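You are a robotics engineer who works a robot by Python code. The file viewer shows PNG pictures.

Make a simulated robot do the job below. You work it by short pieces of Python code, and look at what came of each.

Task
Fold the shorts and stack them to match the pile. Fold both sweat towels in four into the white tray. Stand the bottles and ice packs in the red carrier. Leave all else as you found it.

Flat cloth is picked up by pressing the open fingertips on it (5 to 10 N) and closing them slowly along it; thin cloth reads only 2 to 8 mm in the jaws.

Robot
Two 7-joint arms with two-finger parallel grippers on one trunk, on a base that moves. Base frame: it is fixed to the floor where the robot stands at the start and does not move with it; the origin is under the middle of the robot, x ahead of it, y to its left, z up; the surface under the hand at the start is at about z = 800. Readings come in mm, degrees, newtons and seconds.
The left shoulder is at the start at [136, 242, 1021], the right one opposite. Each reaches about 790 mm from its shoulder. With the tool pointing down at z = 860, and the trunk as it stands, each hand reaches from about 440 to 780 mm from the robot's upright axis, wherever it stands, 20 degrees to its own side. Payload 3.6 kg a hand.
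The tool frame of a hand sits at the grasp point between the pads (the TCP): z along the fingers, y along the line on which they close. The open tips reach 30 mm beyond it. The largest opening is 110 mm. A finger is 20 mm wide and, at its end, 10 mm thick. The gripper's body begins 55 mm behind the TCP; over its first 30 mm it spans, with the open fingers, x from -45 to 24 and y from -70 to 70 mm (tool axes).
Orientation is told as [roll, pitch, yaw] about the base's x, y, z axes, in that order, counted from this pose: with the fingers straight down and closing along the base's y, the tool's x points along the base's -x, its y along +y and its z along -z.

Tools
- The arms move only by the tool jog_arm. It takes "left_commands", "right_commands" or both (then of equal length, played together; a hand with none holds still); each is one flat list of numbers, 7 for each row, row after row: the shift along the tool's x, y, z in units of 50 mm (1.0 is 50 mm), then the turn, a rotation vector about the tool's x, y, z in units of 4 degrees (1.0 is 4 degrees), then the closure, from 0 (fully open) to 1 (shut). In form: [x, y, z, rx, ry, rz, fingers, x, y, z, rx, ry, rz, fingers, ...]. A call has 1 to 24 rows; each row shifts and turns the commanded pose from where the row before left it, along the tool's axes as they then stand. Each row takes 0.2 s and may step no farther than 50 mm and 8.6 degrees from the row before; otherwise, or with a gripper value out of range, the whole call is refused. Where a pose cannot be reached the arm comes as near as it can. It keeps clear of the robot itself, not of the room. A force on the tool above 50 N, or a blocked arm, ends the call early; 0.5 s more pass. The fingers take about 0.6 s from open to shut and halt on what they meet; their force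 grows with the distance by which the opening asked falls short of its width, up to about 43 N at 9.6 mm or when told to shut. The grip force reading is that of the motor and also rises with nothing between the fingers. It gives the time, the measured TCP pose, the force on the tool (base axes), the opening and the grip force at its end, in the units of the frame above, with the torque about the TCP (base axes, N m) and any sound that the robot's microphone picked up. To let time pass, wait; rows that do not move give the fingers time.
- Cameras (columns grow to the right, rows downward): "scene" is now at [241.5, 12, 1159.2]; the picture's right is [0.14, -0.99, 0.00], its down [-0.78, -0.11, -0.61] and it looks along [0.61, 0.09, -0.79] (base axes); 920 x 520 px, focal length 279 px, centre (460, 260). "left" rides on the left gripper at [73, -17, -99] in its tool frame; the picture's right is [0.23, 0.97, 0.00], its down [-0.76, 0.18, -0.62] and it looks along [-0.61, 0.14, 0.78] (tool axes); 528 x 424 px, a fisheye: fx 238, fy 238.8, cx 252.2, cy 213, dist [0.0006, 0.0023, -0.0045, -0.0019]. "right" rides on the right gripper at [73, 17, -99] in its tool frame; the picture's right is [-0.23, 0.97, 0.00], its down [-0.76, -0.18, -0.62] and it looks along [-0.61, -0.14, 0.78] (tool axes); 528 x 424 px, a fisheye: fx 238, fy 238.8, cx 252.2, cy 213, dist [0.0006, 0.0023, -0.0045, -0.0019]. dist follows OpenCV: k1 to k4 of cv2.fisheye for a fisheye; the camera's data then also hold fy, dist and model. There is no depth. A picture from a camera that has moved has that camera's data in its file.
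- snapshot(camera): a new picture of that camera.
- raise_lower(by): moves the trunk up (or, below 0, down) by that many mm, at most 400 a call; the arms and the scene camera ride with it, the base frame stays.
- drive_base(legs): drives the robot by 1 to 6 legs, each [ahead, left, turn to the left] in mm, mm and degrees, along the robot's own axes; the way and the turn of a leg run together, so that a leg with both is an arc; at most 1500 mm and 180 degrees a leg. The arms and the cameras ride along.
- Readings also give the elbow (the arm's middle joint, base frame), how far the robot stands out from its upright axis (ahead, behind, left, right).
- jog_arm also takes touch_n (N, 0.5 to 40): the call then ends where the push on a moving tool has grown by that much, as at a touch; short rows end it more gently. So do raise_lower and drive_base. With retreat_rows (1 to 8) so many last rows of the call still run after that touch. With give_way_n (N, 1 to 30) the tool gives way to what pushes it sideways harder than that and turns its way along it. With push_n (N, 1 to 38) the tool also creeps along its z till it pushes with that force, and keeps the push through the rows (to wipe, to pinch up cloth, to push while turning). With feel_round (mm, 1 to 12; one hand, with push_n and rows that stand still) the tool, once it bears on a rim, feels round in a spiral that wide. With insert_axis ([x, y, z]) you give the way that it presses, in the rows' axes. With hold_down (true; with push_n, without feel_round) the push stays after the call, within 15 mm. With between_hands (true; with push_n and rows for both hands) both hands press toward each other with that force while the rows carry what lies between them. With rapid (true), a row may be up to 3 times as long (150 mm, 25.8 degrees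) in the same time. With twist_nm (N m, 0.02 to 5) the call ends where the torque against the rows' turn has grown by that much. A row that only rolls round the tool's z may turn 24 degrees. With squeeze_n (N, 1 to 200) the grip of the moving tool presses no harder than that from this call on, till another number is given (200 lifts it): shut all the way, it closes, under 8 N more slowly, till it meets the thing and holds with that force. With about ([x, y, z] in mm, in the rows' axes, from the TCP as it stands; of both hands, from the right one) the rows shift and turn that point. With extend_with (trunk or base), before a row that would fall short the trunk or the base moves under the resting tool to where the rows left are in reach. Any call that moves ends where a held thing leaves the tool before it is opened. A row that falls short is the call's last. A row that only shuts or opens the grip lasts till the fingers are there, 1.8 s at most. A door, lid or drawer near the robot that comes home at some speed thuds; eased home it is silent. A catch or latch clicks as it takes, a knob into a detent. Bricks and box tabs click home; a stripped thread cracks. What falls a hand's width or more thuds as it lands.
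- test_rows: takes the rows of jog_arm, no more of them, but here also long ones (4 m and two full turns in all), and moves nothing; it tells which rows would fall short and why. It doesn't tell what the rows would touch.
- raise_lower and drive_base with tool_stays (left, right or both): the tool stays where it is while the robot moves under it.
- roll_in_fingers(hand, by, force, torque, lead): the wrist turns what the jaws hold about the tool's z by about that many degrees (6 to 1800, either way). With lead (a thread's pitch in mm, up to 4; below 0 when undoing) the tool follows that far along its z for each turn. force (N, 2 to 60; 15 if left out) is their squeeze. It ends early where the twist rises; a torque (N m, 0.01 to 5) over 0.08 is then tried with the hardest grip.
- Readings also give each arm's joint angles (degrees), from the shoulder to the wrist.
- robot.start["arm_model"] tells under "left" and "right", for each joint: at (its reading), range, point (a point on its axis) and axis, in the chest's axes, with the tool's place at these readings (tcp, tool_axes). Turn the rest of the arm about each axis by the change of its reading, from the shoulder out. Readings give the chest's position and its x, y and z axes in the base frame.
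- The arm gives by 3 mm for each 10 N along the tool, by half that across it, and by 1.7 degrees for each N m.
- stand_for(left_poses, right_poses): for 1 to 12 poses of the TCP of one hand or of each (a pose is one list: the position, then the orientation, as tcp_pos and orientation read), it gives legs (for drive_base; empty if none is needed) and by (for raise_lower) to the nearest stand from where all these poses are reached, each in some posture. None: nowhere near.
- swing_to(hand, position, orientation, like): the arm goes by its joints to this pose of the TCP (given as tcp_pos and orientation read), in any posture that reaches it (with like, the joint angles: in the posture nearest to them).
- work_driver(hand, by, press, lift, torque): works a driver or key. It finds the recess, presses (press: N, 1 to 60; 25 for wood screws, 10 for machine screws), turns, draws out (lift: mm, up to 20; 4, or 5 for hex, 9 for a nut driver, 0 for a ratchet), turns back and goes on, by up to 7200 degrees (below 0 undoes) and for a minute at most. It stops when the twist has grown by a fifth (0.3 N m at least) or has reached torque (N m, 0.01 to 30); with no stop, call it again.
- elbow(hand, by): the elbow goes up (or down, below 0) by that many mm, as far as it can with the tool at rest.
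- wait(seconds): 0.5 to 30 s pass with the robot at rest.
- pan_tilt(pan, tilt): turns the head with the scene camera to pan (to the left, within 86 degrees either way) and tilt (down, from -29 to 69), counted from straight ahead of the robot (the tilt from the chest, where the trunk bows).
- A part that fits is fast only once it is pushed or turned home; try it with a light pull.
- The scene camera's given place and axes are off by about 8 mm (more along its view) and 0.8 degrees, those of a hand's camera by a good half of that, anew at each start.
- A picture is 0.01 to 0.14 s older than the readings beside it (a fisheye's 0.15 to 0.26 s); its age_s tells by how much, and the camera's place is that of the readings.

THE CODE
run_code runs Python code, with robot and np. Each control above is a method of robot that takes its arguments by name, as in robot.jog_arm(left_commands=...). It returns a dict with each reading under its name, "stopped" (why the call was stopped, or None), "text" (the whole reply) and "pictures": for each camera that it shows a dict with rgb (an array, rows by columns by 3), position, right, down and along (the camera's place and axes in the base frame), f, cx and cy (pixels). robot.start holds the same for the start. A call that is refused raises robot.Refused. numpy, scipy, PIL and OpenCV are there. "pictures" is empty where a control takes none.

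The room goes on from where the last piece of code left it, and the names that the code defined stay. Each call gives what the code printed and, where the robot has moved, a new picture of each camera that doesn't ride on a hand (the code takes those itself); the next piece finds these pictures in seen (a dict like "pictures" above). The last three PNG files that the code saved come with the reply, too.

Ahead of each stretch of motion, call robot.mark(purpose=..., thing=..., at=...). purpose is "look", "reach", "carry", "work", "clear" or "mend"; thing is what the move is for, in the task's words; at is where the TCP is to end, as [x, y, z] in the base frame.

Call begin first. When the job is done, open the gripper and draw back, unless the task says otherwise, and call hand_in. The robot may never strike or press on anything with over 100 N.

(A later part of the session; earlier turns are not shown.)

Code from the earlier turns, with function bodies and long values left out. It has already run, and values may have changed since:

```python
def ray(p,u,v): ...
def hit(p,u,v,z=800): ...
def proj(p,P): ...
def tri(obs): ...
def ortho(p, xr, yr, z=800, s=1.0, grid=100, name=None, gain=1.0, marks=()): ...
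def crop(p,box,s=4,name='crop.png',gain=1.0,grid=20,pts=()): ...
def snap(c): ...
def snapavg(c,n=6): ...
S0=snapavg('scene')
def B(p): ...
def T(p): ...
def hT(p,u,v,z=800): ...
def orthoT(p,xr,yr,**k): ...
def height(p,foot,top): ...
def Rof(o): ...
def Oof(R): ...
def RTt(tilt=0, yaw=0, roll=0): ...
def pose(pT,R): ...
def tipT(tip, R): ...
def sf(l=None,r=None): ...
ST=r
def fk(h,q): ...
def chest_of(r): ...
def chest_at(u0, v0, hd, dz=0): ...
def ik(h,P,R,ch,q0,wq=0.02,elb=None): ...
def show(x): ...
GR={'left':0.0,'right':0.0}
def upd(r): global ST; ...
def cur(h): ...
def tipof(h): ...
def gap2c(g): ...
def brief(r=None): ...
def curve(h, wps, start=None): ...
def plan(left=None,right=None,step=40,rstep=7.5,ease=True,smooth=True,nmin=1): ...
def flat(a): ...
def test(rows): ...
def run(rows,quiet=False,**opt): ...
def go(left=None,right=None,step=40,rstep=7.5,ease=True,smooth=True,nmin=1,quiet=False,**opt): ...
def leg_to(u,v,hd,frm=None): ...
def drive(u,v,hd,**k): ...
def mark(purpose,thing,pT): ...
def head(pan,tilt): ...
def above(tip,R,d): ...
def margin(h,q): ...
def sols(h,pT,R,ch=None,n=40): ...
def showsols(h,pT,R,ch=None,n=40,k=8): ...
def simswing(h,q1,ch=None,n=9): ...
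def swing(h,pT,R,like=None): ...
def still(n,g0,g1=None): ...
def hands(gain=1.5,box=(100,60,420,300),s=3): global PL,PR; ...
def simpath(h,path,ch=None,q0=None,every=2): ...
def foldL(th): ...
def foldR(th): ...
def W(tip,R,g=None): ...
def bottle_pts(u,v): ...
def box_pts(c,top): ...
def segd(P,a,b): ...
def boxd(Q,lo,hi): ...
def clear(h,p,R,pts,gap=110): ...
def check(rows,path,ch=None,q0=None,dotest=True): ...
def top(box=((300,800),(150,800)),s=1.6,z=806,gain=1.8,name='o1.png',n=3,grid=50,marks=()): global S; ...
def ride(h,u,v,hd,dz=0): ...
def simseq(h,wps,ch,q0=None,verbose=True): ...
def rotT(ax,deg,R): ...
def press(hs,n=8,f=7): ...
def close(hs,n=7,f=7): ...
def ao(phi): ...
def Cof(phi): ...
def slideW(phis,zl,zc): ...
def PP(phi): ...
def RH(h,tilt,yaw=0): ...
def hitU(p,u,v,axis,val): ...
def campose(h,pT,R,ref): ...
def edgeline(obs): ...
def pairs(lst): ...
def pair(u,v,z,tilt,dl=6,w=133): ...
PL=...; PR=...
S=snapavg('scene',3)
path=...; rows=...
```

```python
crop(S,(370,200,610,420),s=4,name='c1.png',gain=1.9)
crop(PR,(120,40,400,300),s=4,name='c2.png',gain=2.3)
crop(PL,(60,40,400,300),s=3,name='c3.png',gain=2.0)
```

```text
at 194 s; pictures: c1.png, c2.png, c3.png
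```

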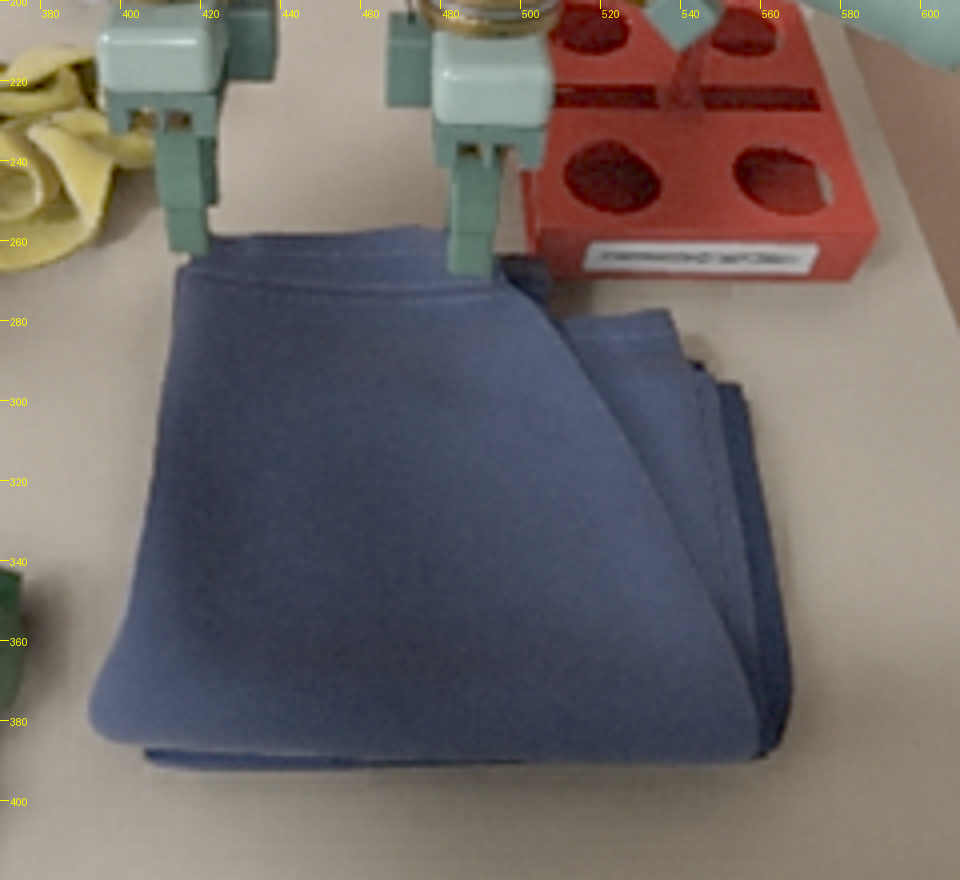

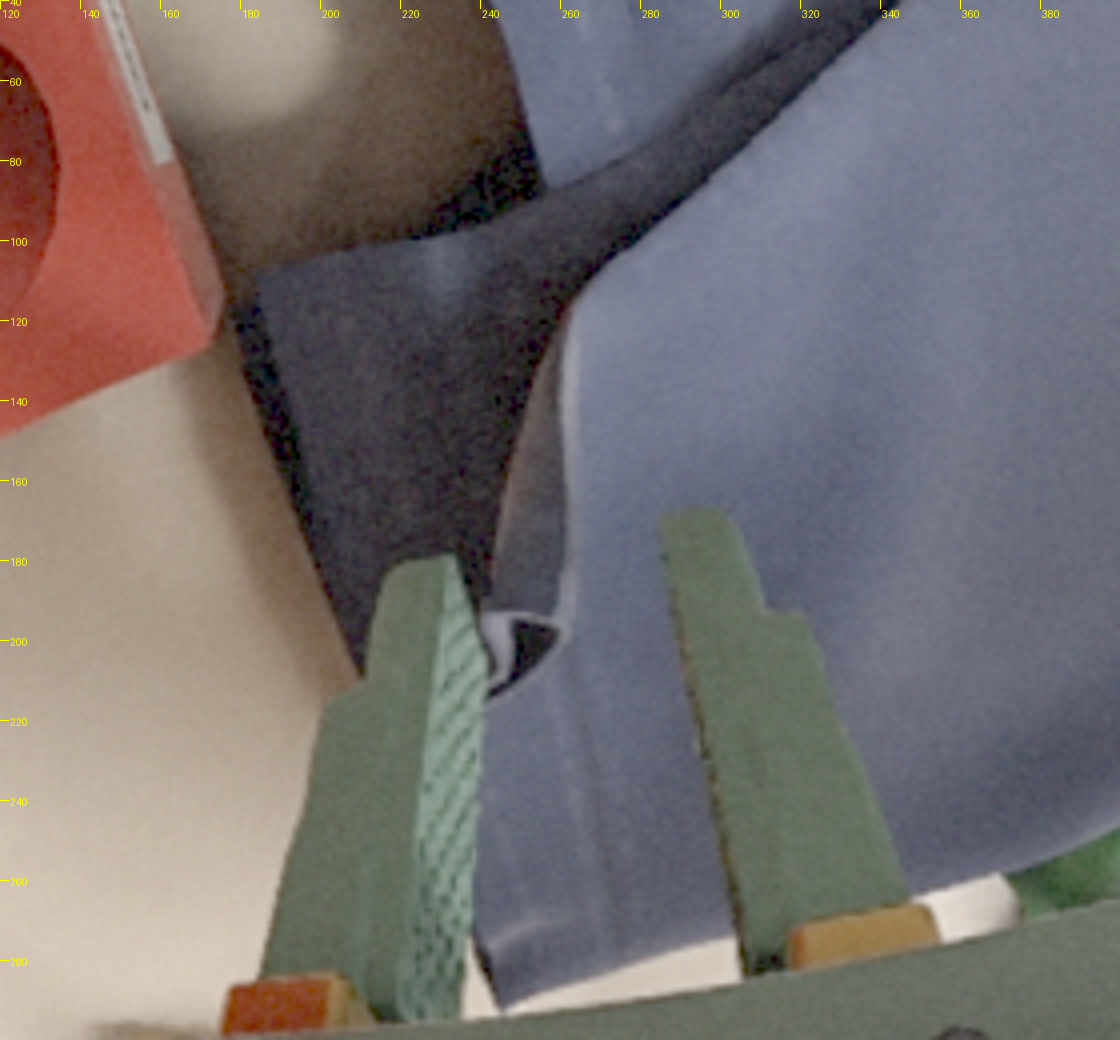

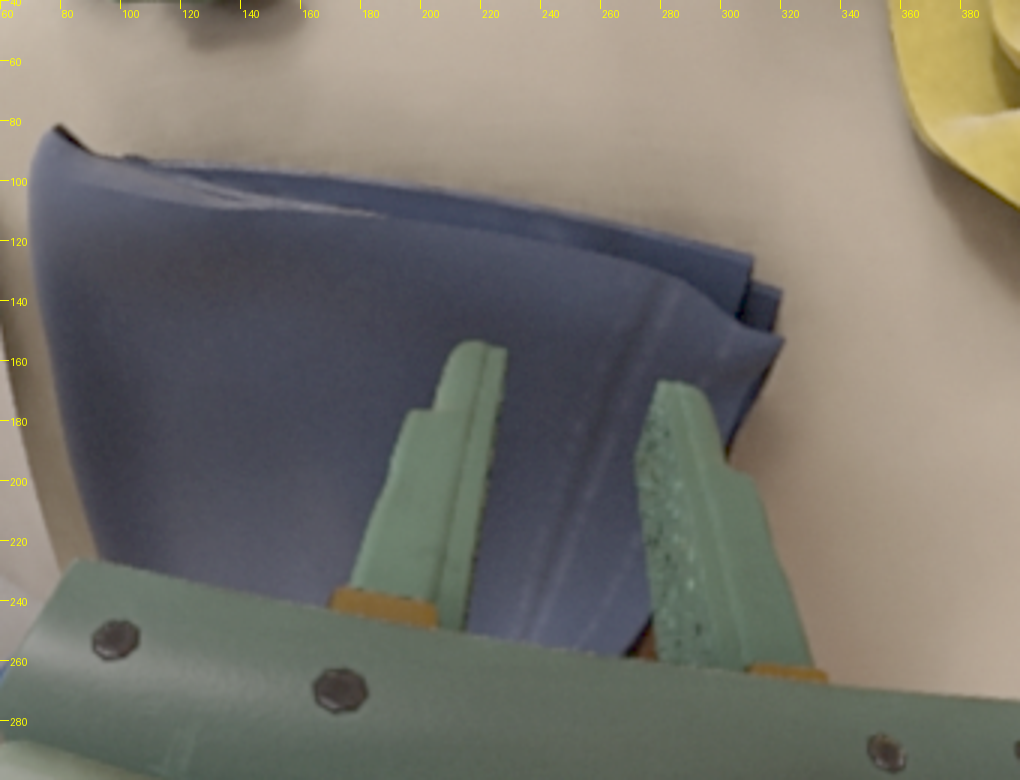

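```python
mark('mend','shorts',[682,-267,910])
rows,path=plan(right=[W([662,-267,874],RH('right',-14,-1),gap2c(28)),W([690,-267,876],RH('right',-8,-1),gap2c(28))],step=14)
if check(rows,path):
    run(rows)
    top(((280,750),(-480,0)),s=2.0,z=835)
    hands(1.9,(100,0,420,300),2.5)
```

```text
right n 5 clear (44, 'carrier/fing', 1) ik err 0.0 margin 32 q [  81.    9.  -79.   61.  115. -115.   -0.] elb [ 517. -473. 1109.]
  every row is in reach
t=195.5 stop=None base=[ 142.5 -212.1] hd=0.5 chest z=1199.5
 left: tcp[ 659.7 -134.   929.5] tip[ 651.9 -133.7  900.5] o[-15.1   0.2 -91.3] F[ 0.   0.  -0.3] gap 30.1 gf 0.1 q[  89   14  -92   68  133 -113    0] el[ 517.   78. 1150.]
 right: tcp[ 694.6 -267.3  906.4] tip[ 690.4 -267.2  876.7] o[ 8.  -0.1 89. ] F[-0.   0.1  0.4] gap 28.5 gf 0.1 q[  80    9  -78   61  115 -115    0] el[ 517. -474. 1109.]
 right joints allow a turn about the tool's z of: [200.0, -180.0]
at 195 s; pictures: scene, o1.png, hands.png
```

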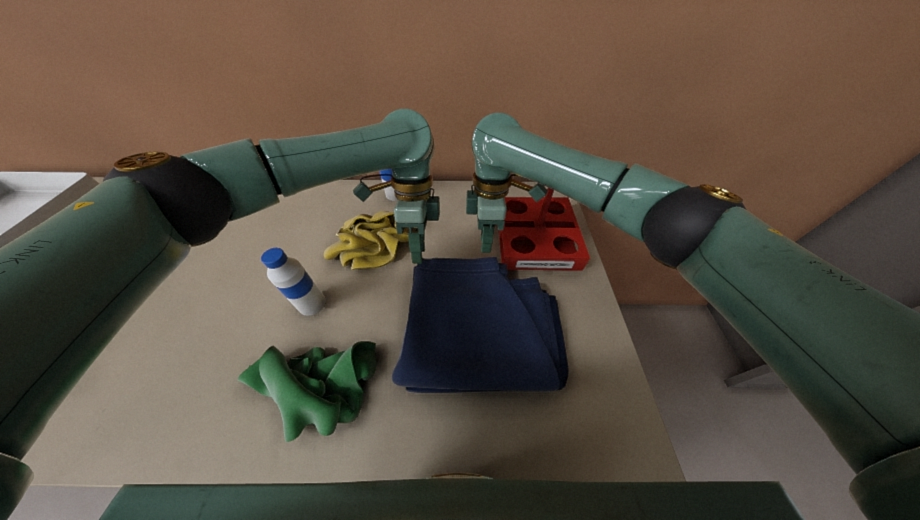

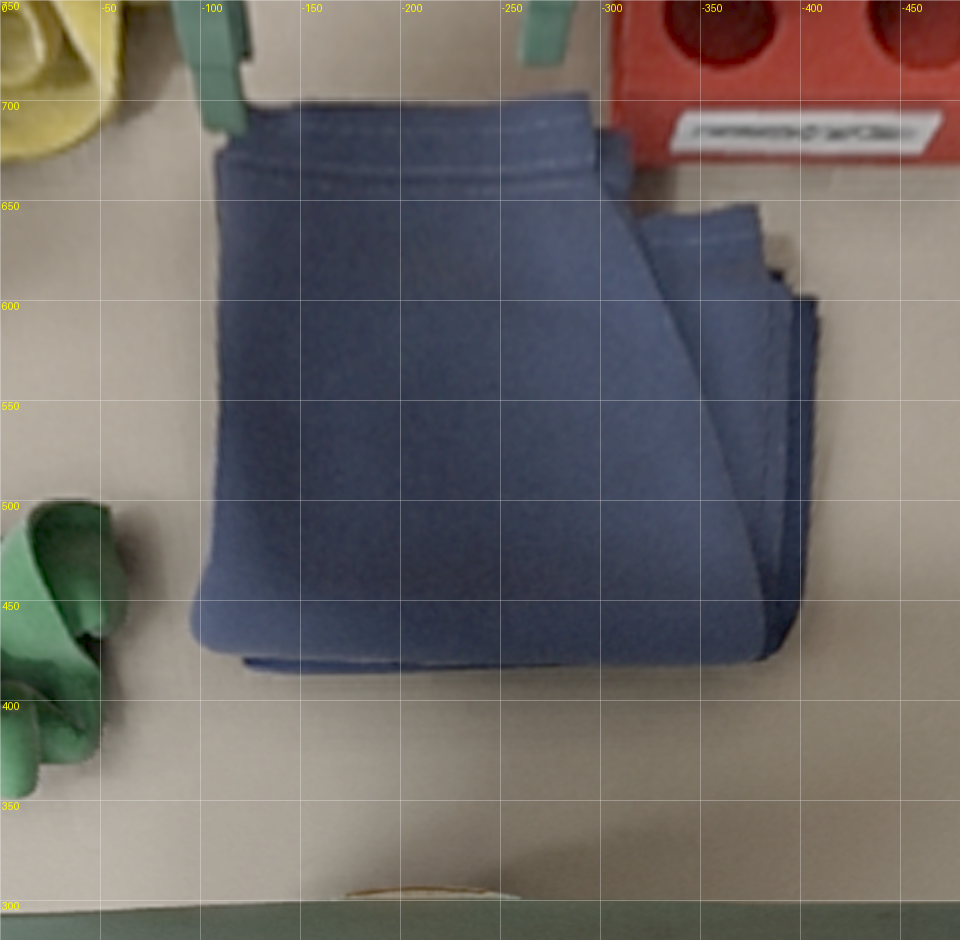

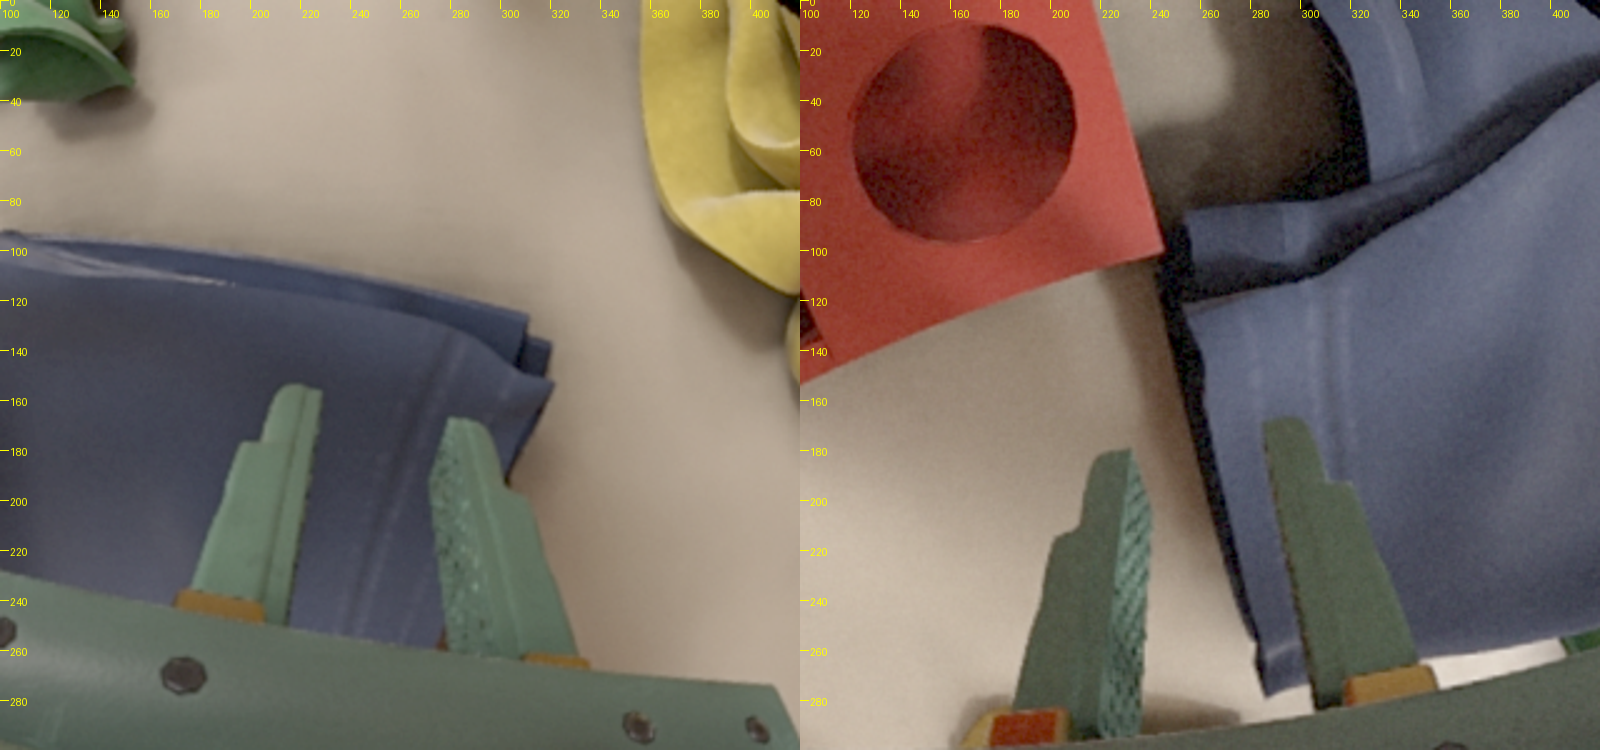

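```python
G=gap2c(30)
L=[W([560,-138,912],RH('left',-6,0),G),W([475,-145,895],RH('left',0,0),G),W([472,-145,862],RH('left',0,0),G)]
R_=[W([600,-295,905],RH('right',-4,0),G),W([473,-325,888],RH('right',0,0),G),W([470,-325,853],RH('right',0,0),G)]
rows,path=plan(left=L,right=R_,step=36)
if check(rows,path):
    mark('mend','pile of shorts',[472,-145,880])
    run(rows)
    r=press(['left','right'],n=8,f=4)
    hands(1.9,(100,0,420,300),2.5)
```

```text
left n 9 clear (132, 'b1/fore', 8) ik err 0.0 margin 18 q [  85.   26. -101.  124.  102. -100.   41.] elb [ 496.  140. 1127.]
  right n 9 clear (48, 'carrier/fing', 0) ik err 0.0 margin 13 q [  73.   36.  -91.  129.  100. -110.   39.] elb [ 462. -614. 1082.]
  every row is in reach
t=198.3 stop=None base=[ 142.5 -212.1] hd=0.5 chest z=1200.7
 left: tcp[ 471.5 -145.6  891.4] tip[ 471.6 -145.7  861.4] o[  0.2  -0.2 -89.8] F[ 0.4 -0.3  0. ] gap 30.1 gf 0.0 q[  86   26 -102  124  101  -99   41] el[ 496.  139. 1130.]
 right: tcp[ 470.3 -325.7  882.8] tip[ 470.2 -325.8  852.8] o[ 0.1  0.1 90. ] F[-0.2  0.4  0.6] gap 28.5 gf 0.1 q[  73   36  -91  129  100 -110   39] el[ 462. -615. 1084.]
 left joints allow a turn about the tool's z of: [220.0, -130.0] | right joints allow a turn about the tool's z of: [130.0, -230.0]
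t=200.4 stop=None base=[ 142.5 -212.1] hd=0.5 chest z=1200.7
 left: tcp[ 471.8 -145.7  882.3] tip[ 471.9 -145.8  852.3] o[  0.2  -0.2 -89.8] F[ 0.4 -0.5  0.2] gap 30.1 gf 0.1 q[  84   25 -103  124   99  -98   41] el[ 495.  139. 1124.]
 right: tcp[ 470.9 -325.8  874.2] tip[ 470.8 -325.8  844.2] o[ 0.1  0.1 90. ] F[-0.3 -0.1  0.6] gap 28.5 gf 0.1 q[  72   36  -91  128   98 -109   38] el[ 459. -614. 1079.]
 left joints allow a turn about the tool's z of: [220.0, -130.0] | right joints allow a turn about the tool's z of: [130.0, -210.0]
at 200 s; pictures: scene, hands.png
```

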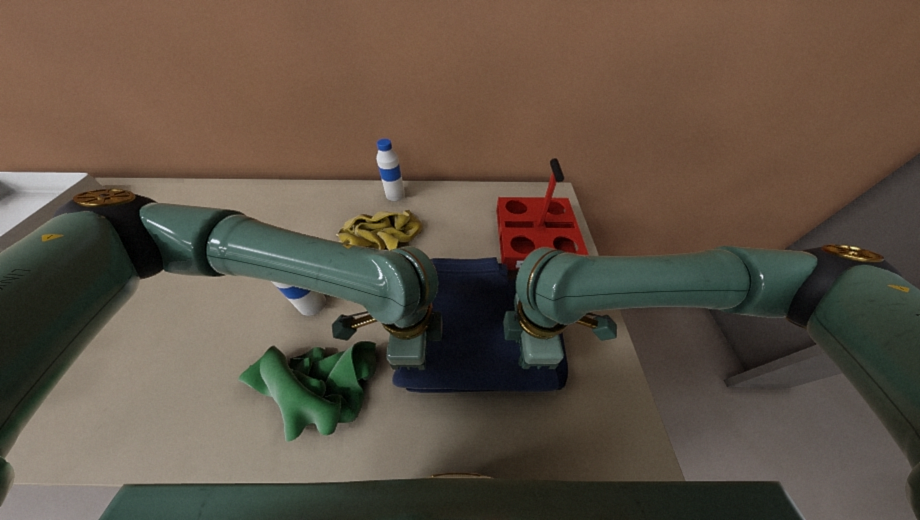

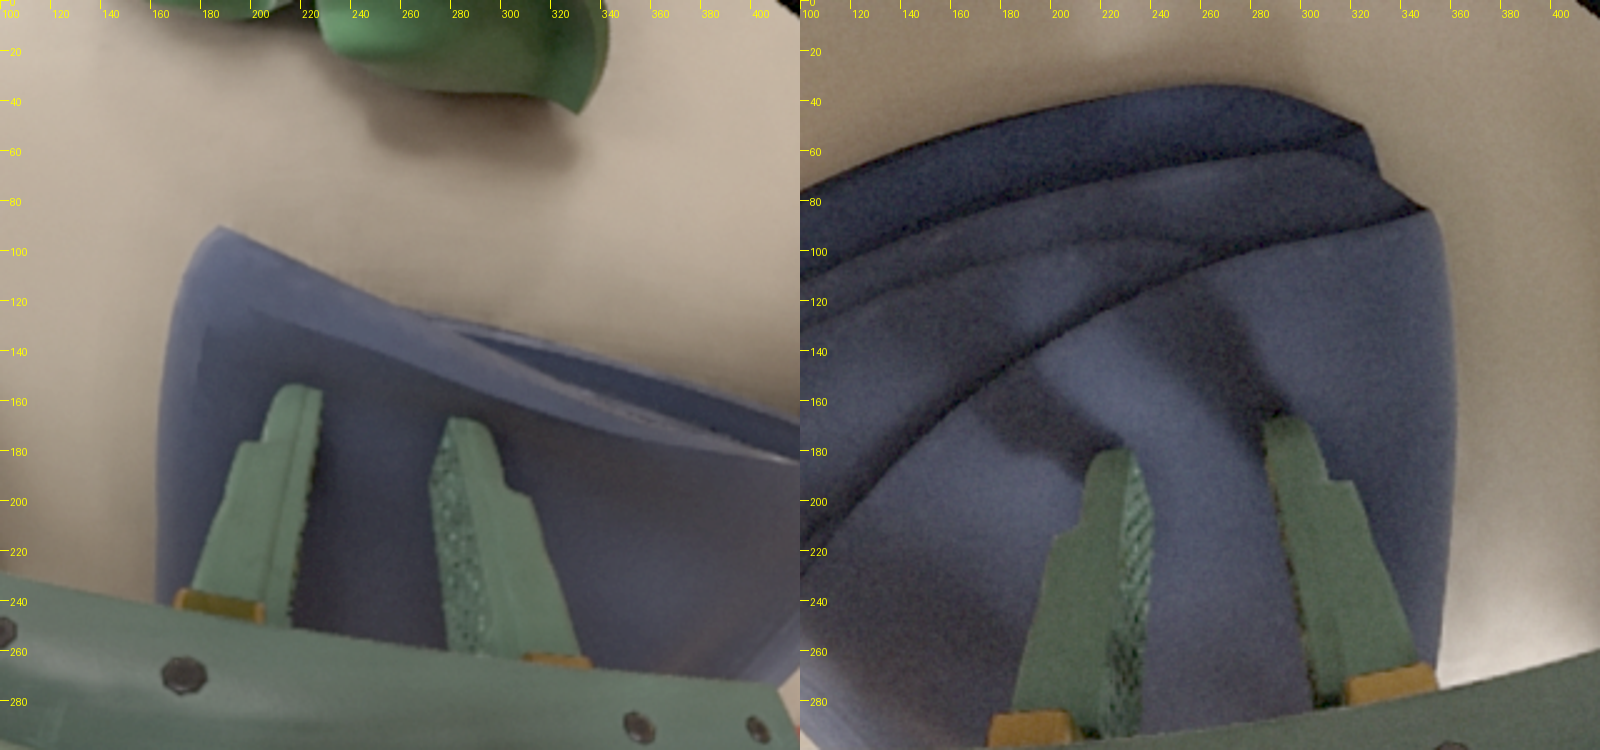

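```python
r=press(['left','right'],n=8,f=6)
```

```text
t=202.4 stop=None base=[ 142.5 -212.1] hd=0.5 chest z=1200.8
 left: tcp[ 471.4 -145.9  874.4] tip[ 471.6 -146.   844.4] o[  0.3  -0.2 -89.8] F[ 0.9 -0.2  4.3] gap 30.1 gf 0.1 q[  83   25 -103  123   98  -98   40] el[ 493.  138. 1118.]
 right: tcp[ 470.7 -325.4  868.4] tip[ 470.6 -325.4  838.4] o[ 0.1  0.1 90. ] F[-1.1 -0.4  5.2] gap 28.5 gf 0.1 q[  71   36  -92  128   97 -109   37] el[ 457. -614. 1075.]
 left joints allow a turn about the tool's z of: [210.0, -130.0] | right joints allow a turn about the tool's z of: [130.0, -210.0]
at 202 s; pictures: scene
```

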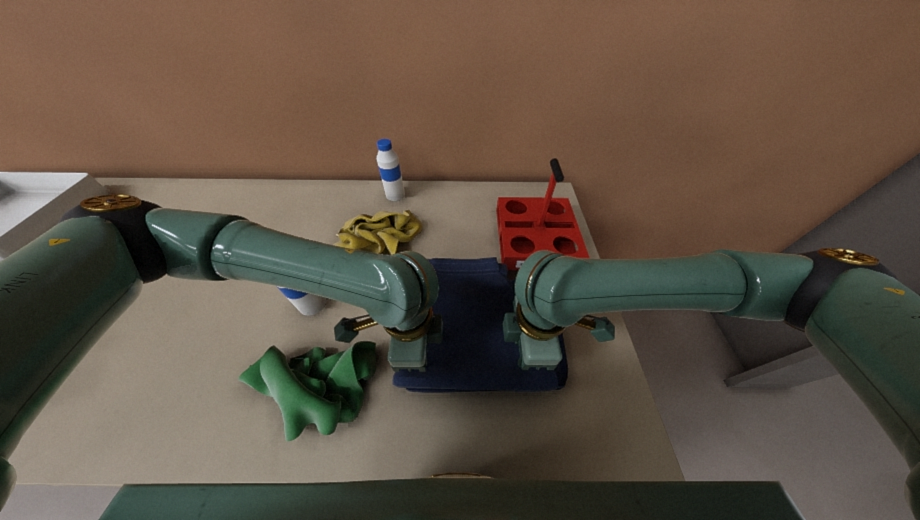

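```python
def shiftW(h,d,g=None):
    p,R=cur(h);return (p+np.array(d,float),R,GR[h] if g is None else g)
rows,path=plan(left=[shiftW('left',[-67,0,0])],right=[shiftW('right',[-67,0,0])],step=9)
if check(rows,path):
    mark('mend','pile of shorts',[404,-146,874])
    r=run(rows,push_n=6)
    top(((280,750),(-480,0)),s=2.0,z=835)
```

```text
left n 9 clear (118, 'b1/upper', 8) ik err 0.0 margin 10 q [  82.   23. -108.  134.   94. -100.   55.] elb [ 495.  125. 1111.]
  right n 9 clear (176, 'carrier/body', 0) ik err 0.0 margin 6 q [  69.   35.  -97.  138.   93. -112.   51.] elb [ 453. -610. 1064.]
  every row is in reach
t=205.1 stop=None base=[ 142.5 -212.1] hd=0.5 chest z=1200.7
 left: tcp[ 405.5 -146.   872.1] tip[ 405.7 -146.2  842.1] o[  0.5  -0.3 -89.8] F[ 2.8 -0.4  3.6] gap 29.4 gf 1.4 q[  82   23 -108  134   93 -100   55] el[ 496.  125. 1111.]
 right: tcp[ 404.5 -325.9  866.7] tip[ 404.6 -325.9  836.7] o[-0.2  0.  90. ] F[1.  0.4 3.5] gap 28.8 gf 1.0 q[  69   35  -98  139   92 -112   52] el[ 454. -610. 1065.]
 left joints allow a turn about the tool's z of: [230.0, -50.0] | right joints allow a turn about the tool's z of: [120.0, -220.0]
at 205 s; pictures: scene, o1.png
```

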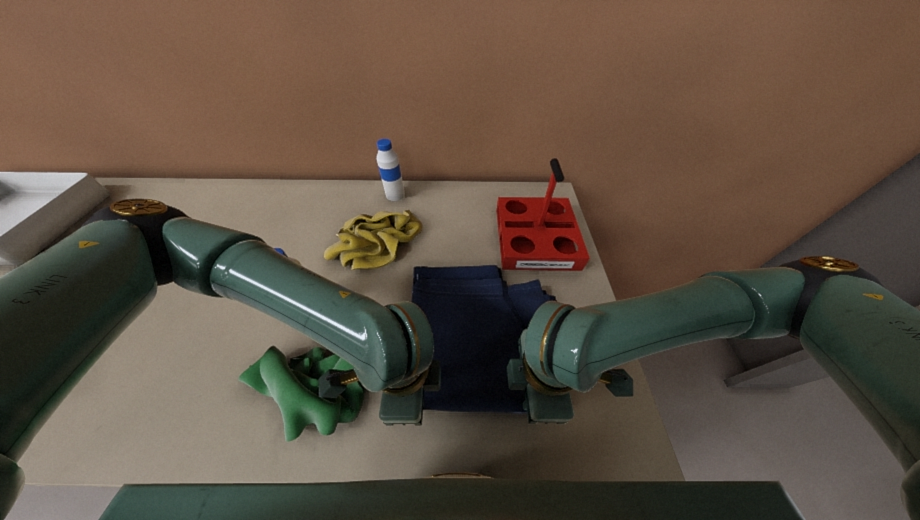

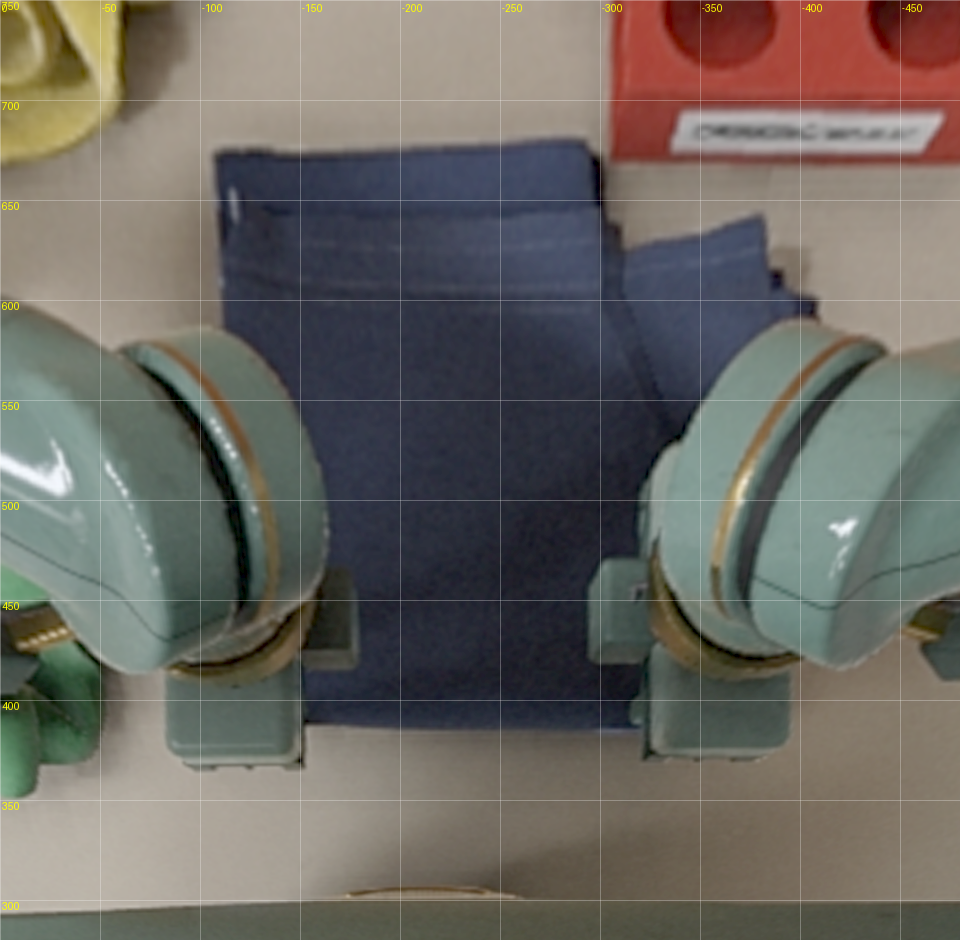

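```python
G=gap2c(30)
L=[W([408,-146,885],RH('left',0,0),G),W([470,-144,915],RH('left',0,0),G),W([640,-138,915],RH('left',0,0),0.9),W([712,-136,890],RH('left',0,0),1.0)]
R_=[W([407,-325,878],RH('right',0,0),G),W([468,-315,908],RH('right',0,0),G),W([635,-280,908],RH('right',0,0),0.9),W([707,-272,882],RH('right',0,0),1.0)]
rows,path=plan(left=L,right=R_,step=38)
if check(rows,path):
    mark('mend','pile of shorts',[712,-136,920])
    run(rows)
    top(((280,750),(-480,0)),s=2.0,z=830)
    hands(1.9,(100,0,420,300),2.5)
```

```text
left n 11 clear (130, 'b1/upper', 0) ik err 0.0 margin 8 q [  87.   13.  -88.   67.  113. -102.   -5.] elb [ 516.   75. 1140.]
  right n 11 clear (49, 'carrier/fing', 10) ik err 0.0 margin 2 q [  80.   12.  -78.   67.  106. -110.   -0.] elb [ 515. -489. 1109.]
  every row is in reach
t=208.5 stop=None base=[ 142.5 -212.1] hd=0.5 chest z=1200.0
 left: tcp[ 710.6 -136.1  916.3] tip[ 710.3 -136.   886.3] o[ -0.6   0.2 -90. ] F[ 0.2 -0.1  0.3] gap 0.0 gf 32.8 q[  87   13  -89   66  113 -102   -5] el[ 516.   74. 1140.]
 right: tcp[ 705.5 -271.9  910.6] tip[ 705.5 -271.8  880.6] o[ 0.  -0.1 90.2] F[0.  0.  0.1] gap 0.0 gf 32.1 q[  80   12  -78   68  106 -110    0] el[ 515. -490. 1108.]
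 left joints allow a turn about the tool's z of: [170.0, -200.0] | right joints allow a turn about the tool's z of: [180.0, -170.0]
at 208 s; pictures: scene, o1.png, hands.png
```

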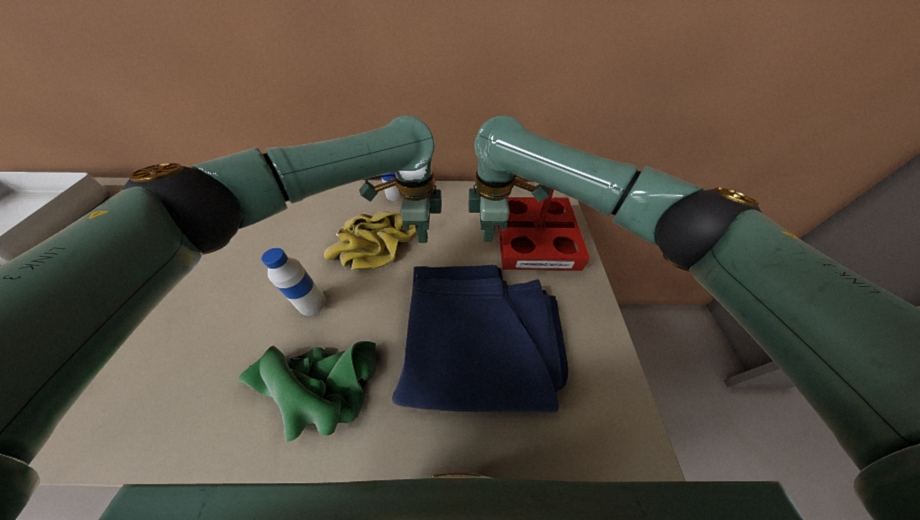

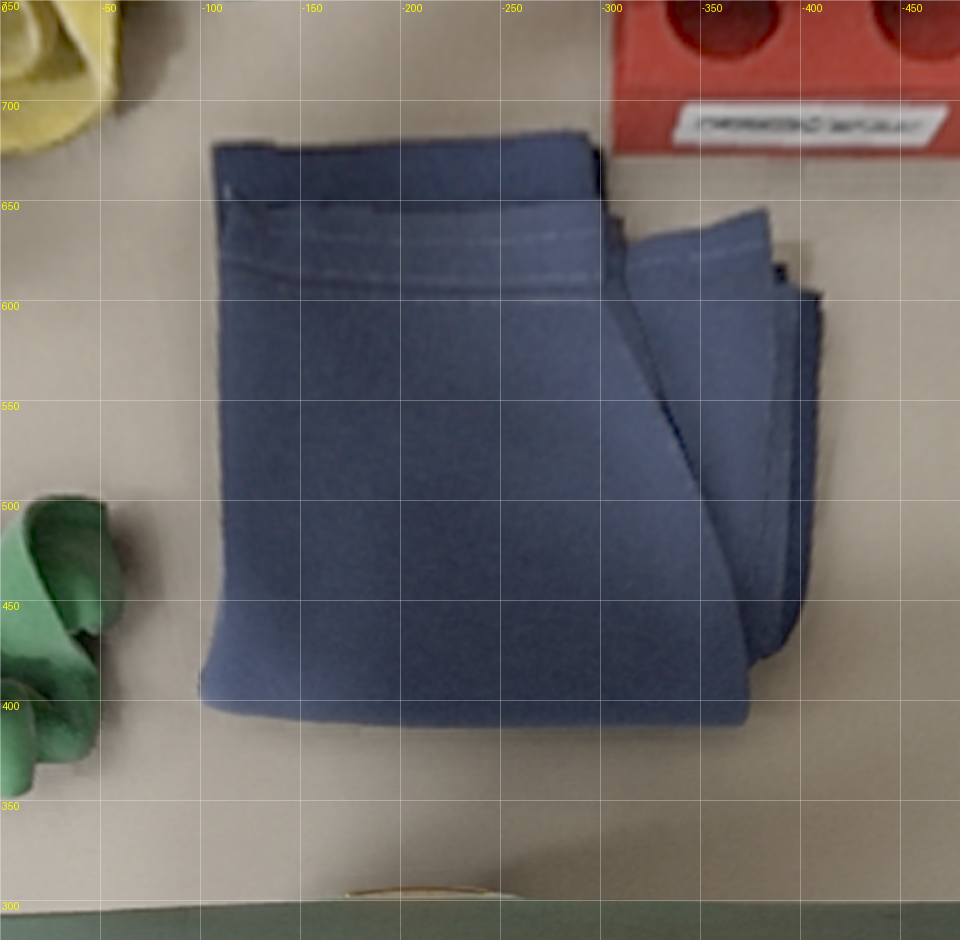

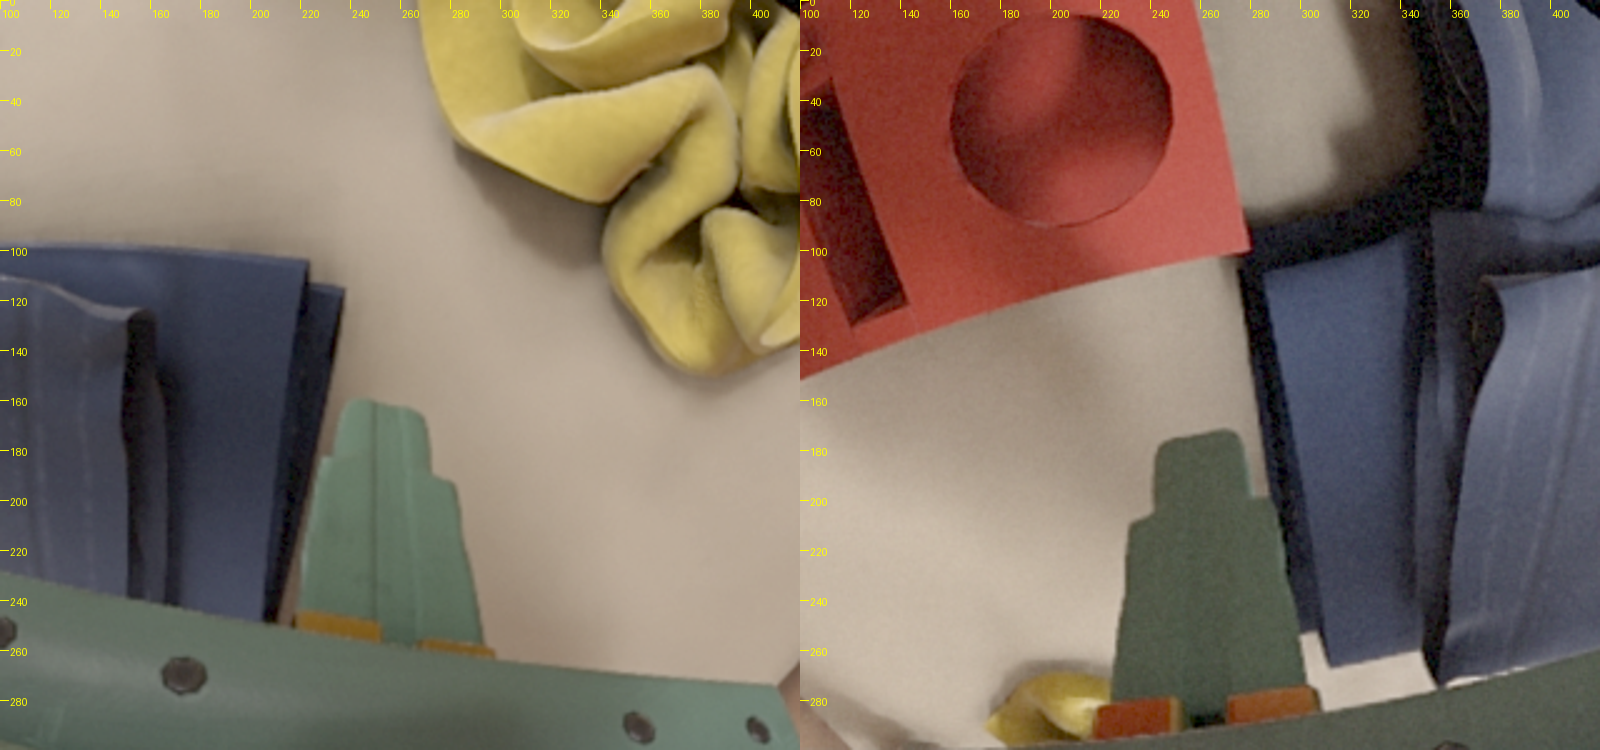

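```python
print('L upper',hT(PL,222,104,834),hT(PL,205,245,834),'lower',hT(PL,237,116,817),hT(PL,212,245,817))
print('R upper',hT(PR,286,107,826),hT(PR,311,265,826),'lower',hT(PR,277,110,808),hT(PR,288,190,808))
orthoT(PL,(560,760),(-330,-80),s=3,z=834,gain=2,name='o1.png',grid=20)
orthoT(PR,(560,760),(-330,-80),s=3,z=826,gain=2.4,name='o2.png',grid=20)
orthoT(S0,(280,750),(-480,0),s=2,z=830,gain=1.8,name='o3.png',grid=50)
```

```text
L upper [ 678.8 -106.   834. ] [ 683.9 -259.1  834. ] lower [ 691.8 -117.9  817. ] [ 691.4 -275.2  817. ]
R upper [ 673.3 -297.4  826. ] [ 669.1 -104.2  826. ] lower [ 679.8 -291.6  808. ] [ 683.2 -208.6  808. ]
at 208 s; pictures: o1.png, o2.png, o3.png
```

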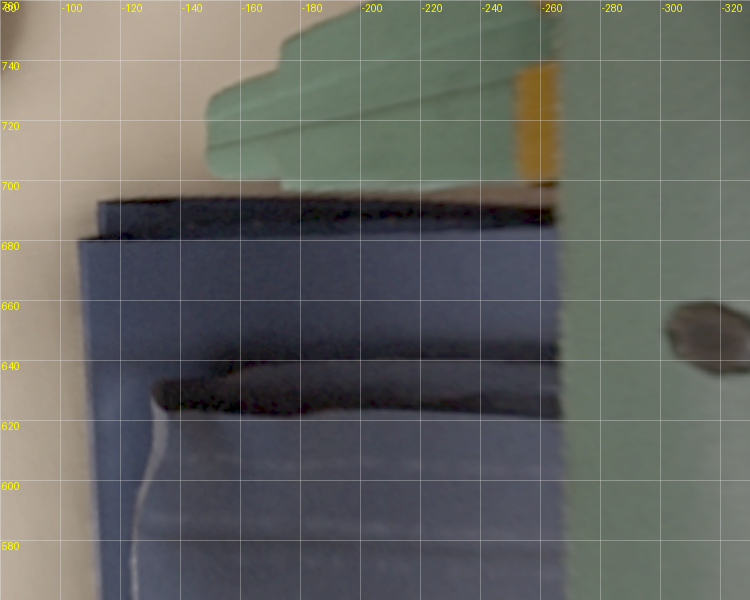

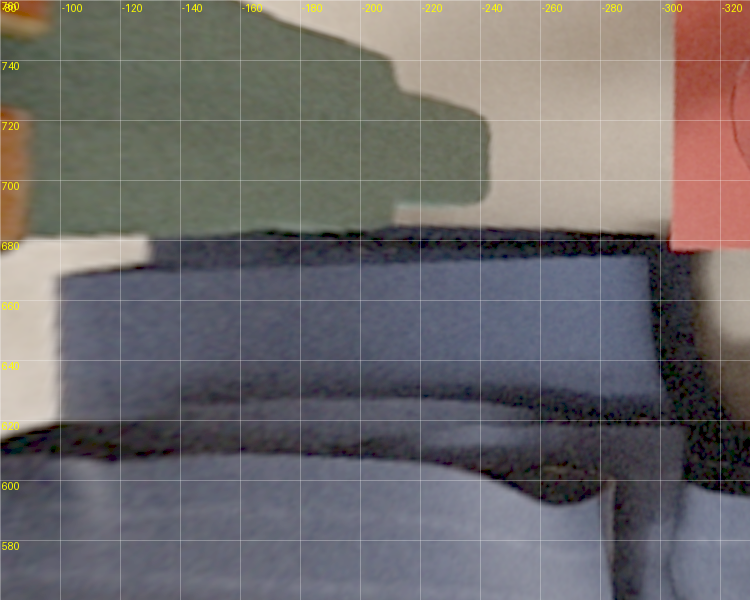

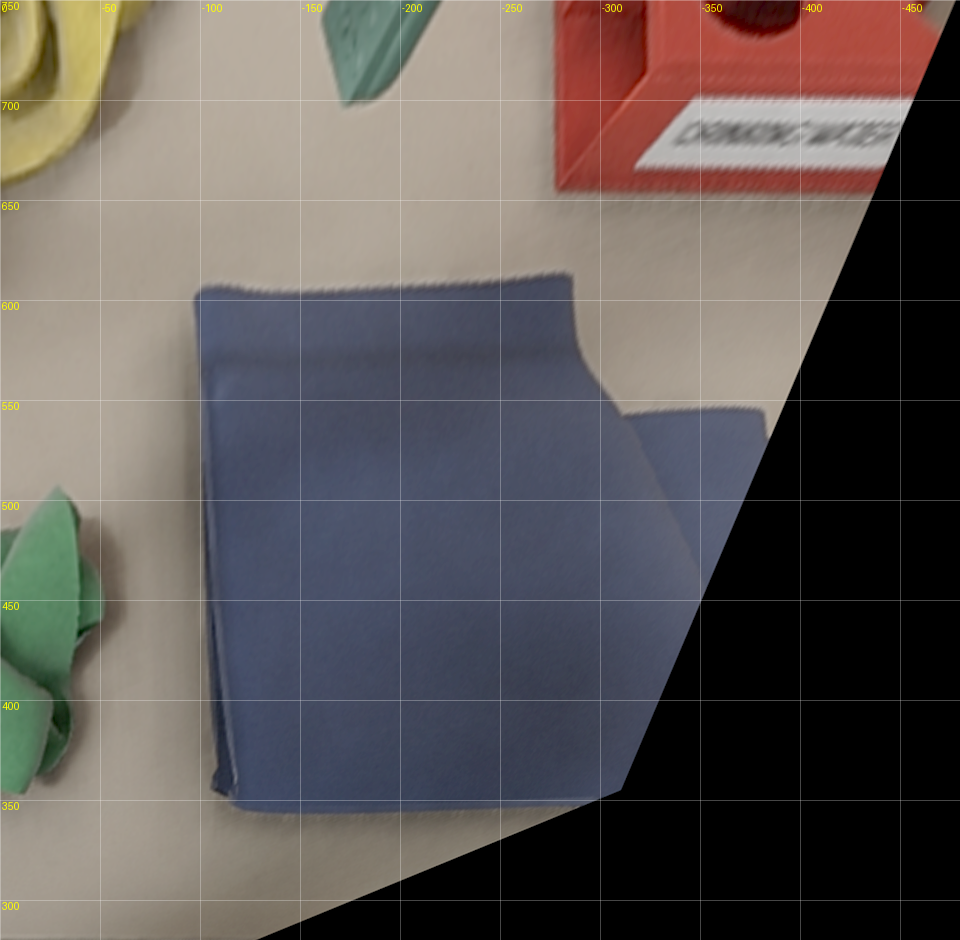

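```python
L=[W([714,-138,830],RH('left',0,0),1.0),W([712,-138,809],RH('left',0,0),1.0),W([700,-138,808],RH('left',0,0),1.0)]
R_=[W([705,-268,822],RH('right',0,0),1.0),W([702,-268,801],RH('right',0,0),1.0),W([690,-268,800],RH('right',0,0),1.0)]
rows,path=plan(left=L,right=R_,step=22)
if check(rows,path):
    mark('mend','pile of shorts',[632,-138,838])
    r=run(rows)
    if not r['stopped'] and abs(r['left_wrist_force'][2])<4 and abs(r['right_wrist_force'][2])<4:
        r=go(left=[W([633,-138,808],RH('left',0,0),1.0)],right=[W([623,-268,800],RH('right',0,0),1.0)],step=10)
    top(((280,750),(-480,0)),s=2.0,z=830)
    hands(1.9,(100,0,420,300),2.5)
```

```text
left n 6 clear (97, 'b1/fore', 5) ik err 0.0 margin 33 q [ 79.  12. -91.  63. 103. -93. -10.] elb [ 506.   65. 1097.]
  right n 6 clear (36, 'carrier/fing', 1) ik err 0.0 margin 32 q [  72.   10.  -80.   64.   96. -100.   -6.] elb [ 500. -482. 1066.]
  every row is in reach
t=210.7 stop=None base=[ 142.5 -212.1] hd=0.5 chest z=1199.9
 left: tcp[ 701.2 -138.3  838.9] tip[ 701.3 -138.2  808.9] o[  0.3   0.2 -90. ] F[ 0.6 -0.4 -0.1] gap 0.0 gf 34.0 q[ 79  12 -90  63 102 -94 -10] el[ 506.   66. 1096.]
 right: tcp[ 690.7 -268.   829.4] tip[ 690.7 -268.2  799.4] o[ 0.   0.5 90. ] F[ 2.4 -0.3 -0.1] gap 0.0 gf 32.6 q[  72   10  -80   64   96 -101   -5] el[ 500. -480. 1065.]
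 left joints allow a turn about the tool's z of: [160.0, -200.0] | right joints allow a turn about the tool's z of: [180.0, -160.0]
t=212.8 stop=None base=[ 142.5 -212.1] hd=0.5 chest z=1200.0
 left: tcp[ 633.3 -137.8  838.1] tip[ 633.3 -137.9  808.1] o[ -0.1  -0.3 -90. ] F[ 0.3 -0.4 -0.3] gap 0.0 gf 33.8 q[ 78  20 -93  85 100 -94   5] el[ 496.  111. 1093.]
 right: tcp[ 623.8 -267.3  830.4] tip[ 623.8 -267.2  800.4] o[ 0.1 -0.3 89.9] F[2.1 0.3 1.6] gap 0.0 gf 32.5 q[  69   18  -83   85   96 -103   10] el[ 488. -522. 1055.]
 left joints allow a turn about the tool's z of: [180.0, -170.0] | right joints allow a turn about the tool's z of: [160.0, -180.0]
at 213 s; pictures: scene, o1.png, hands.png
```

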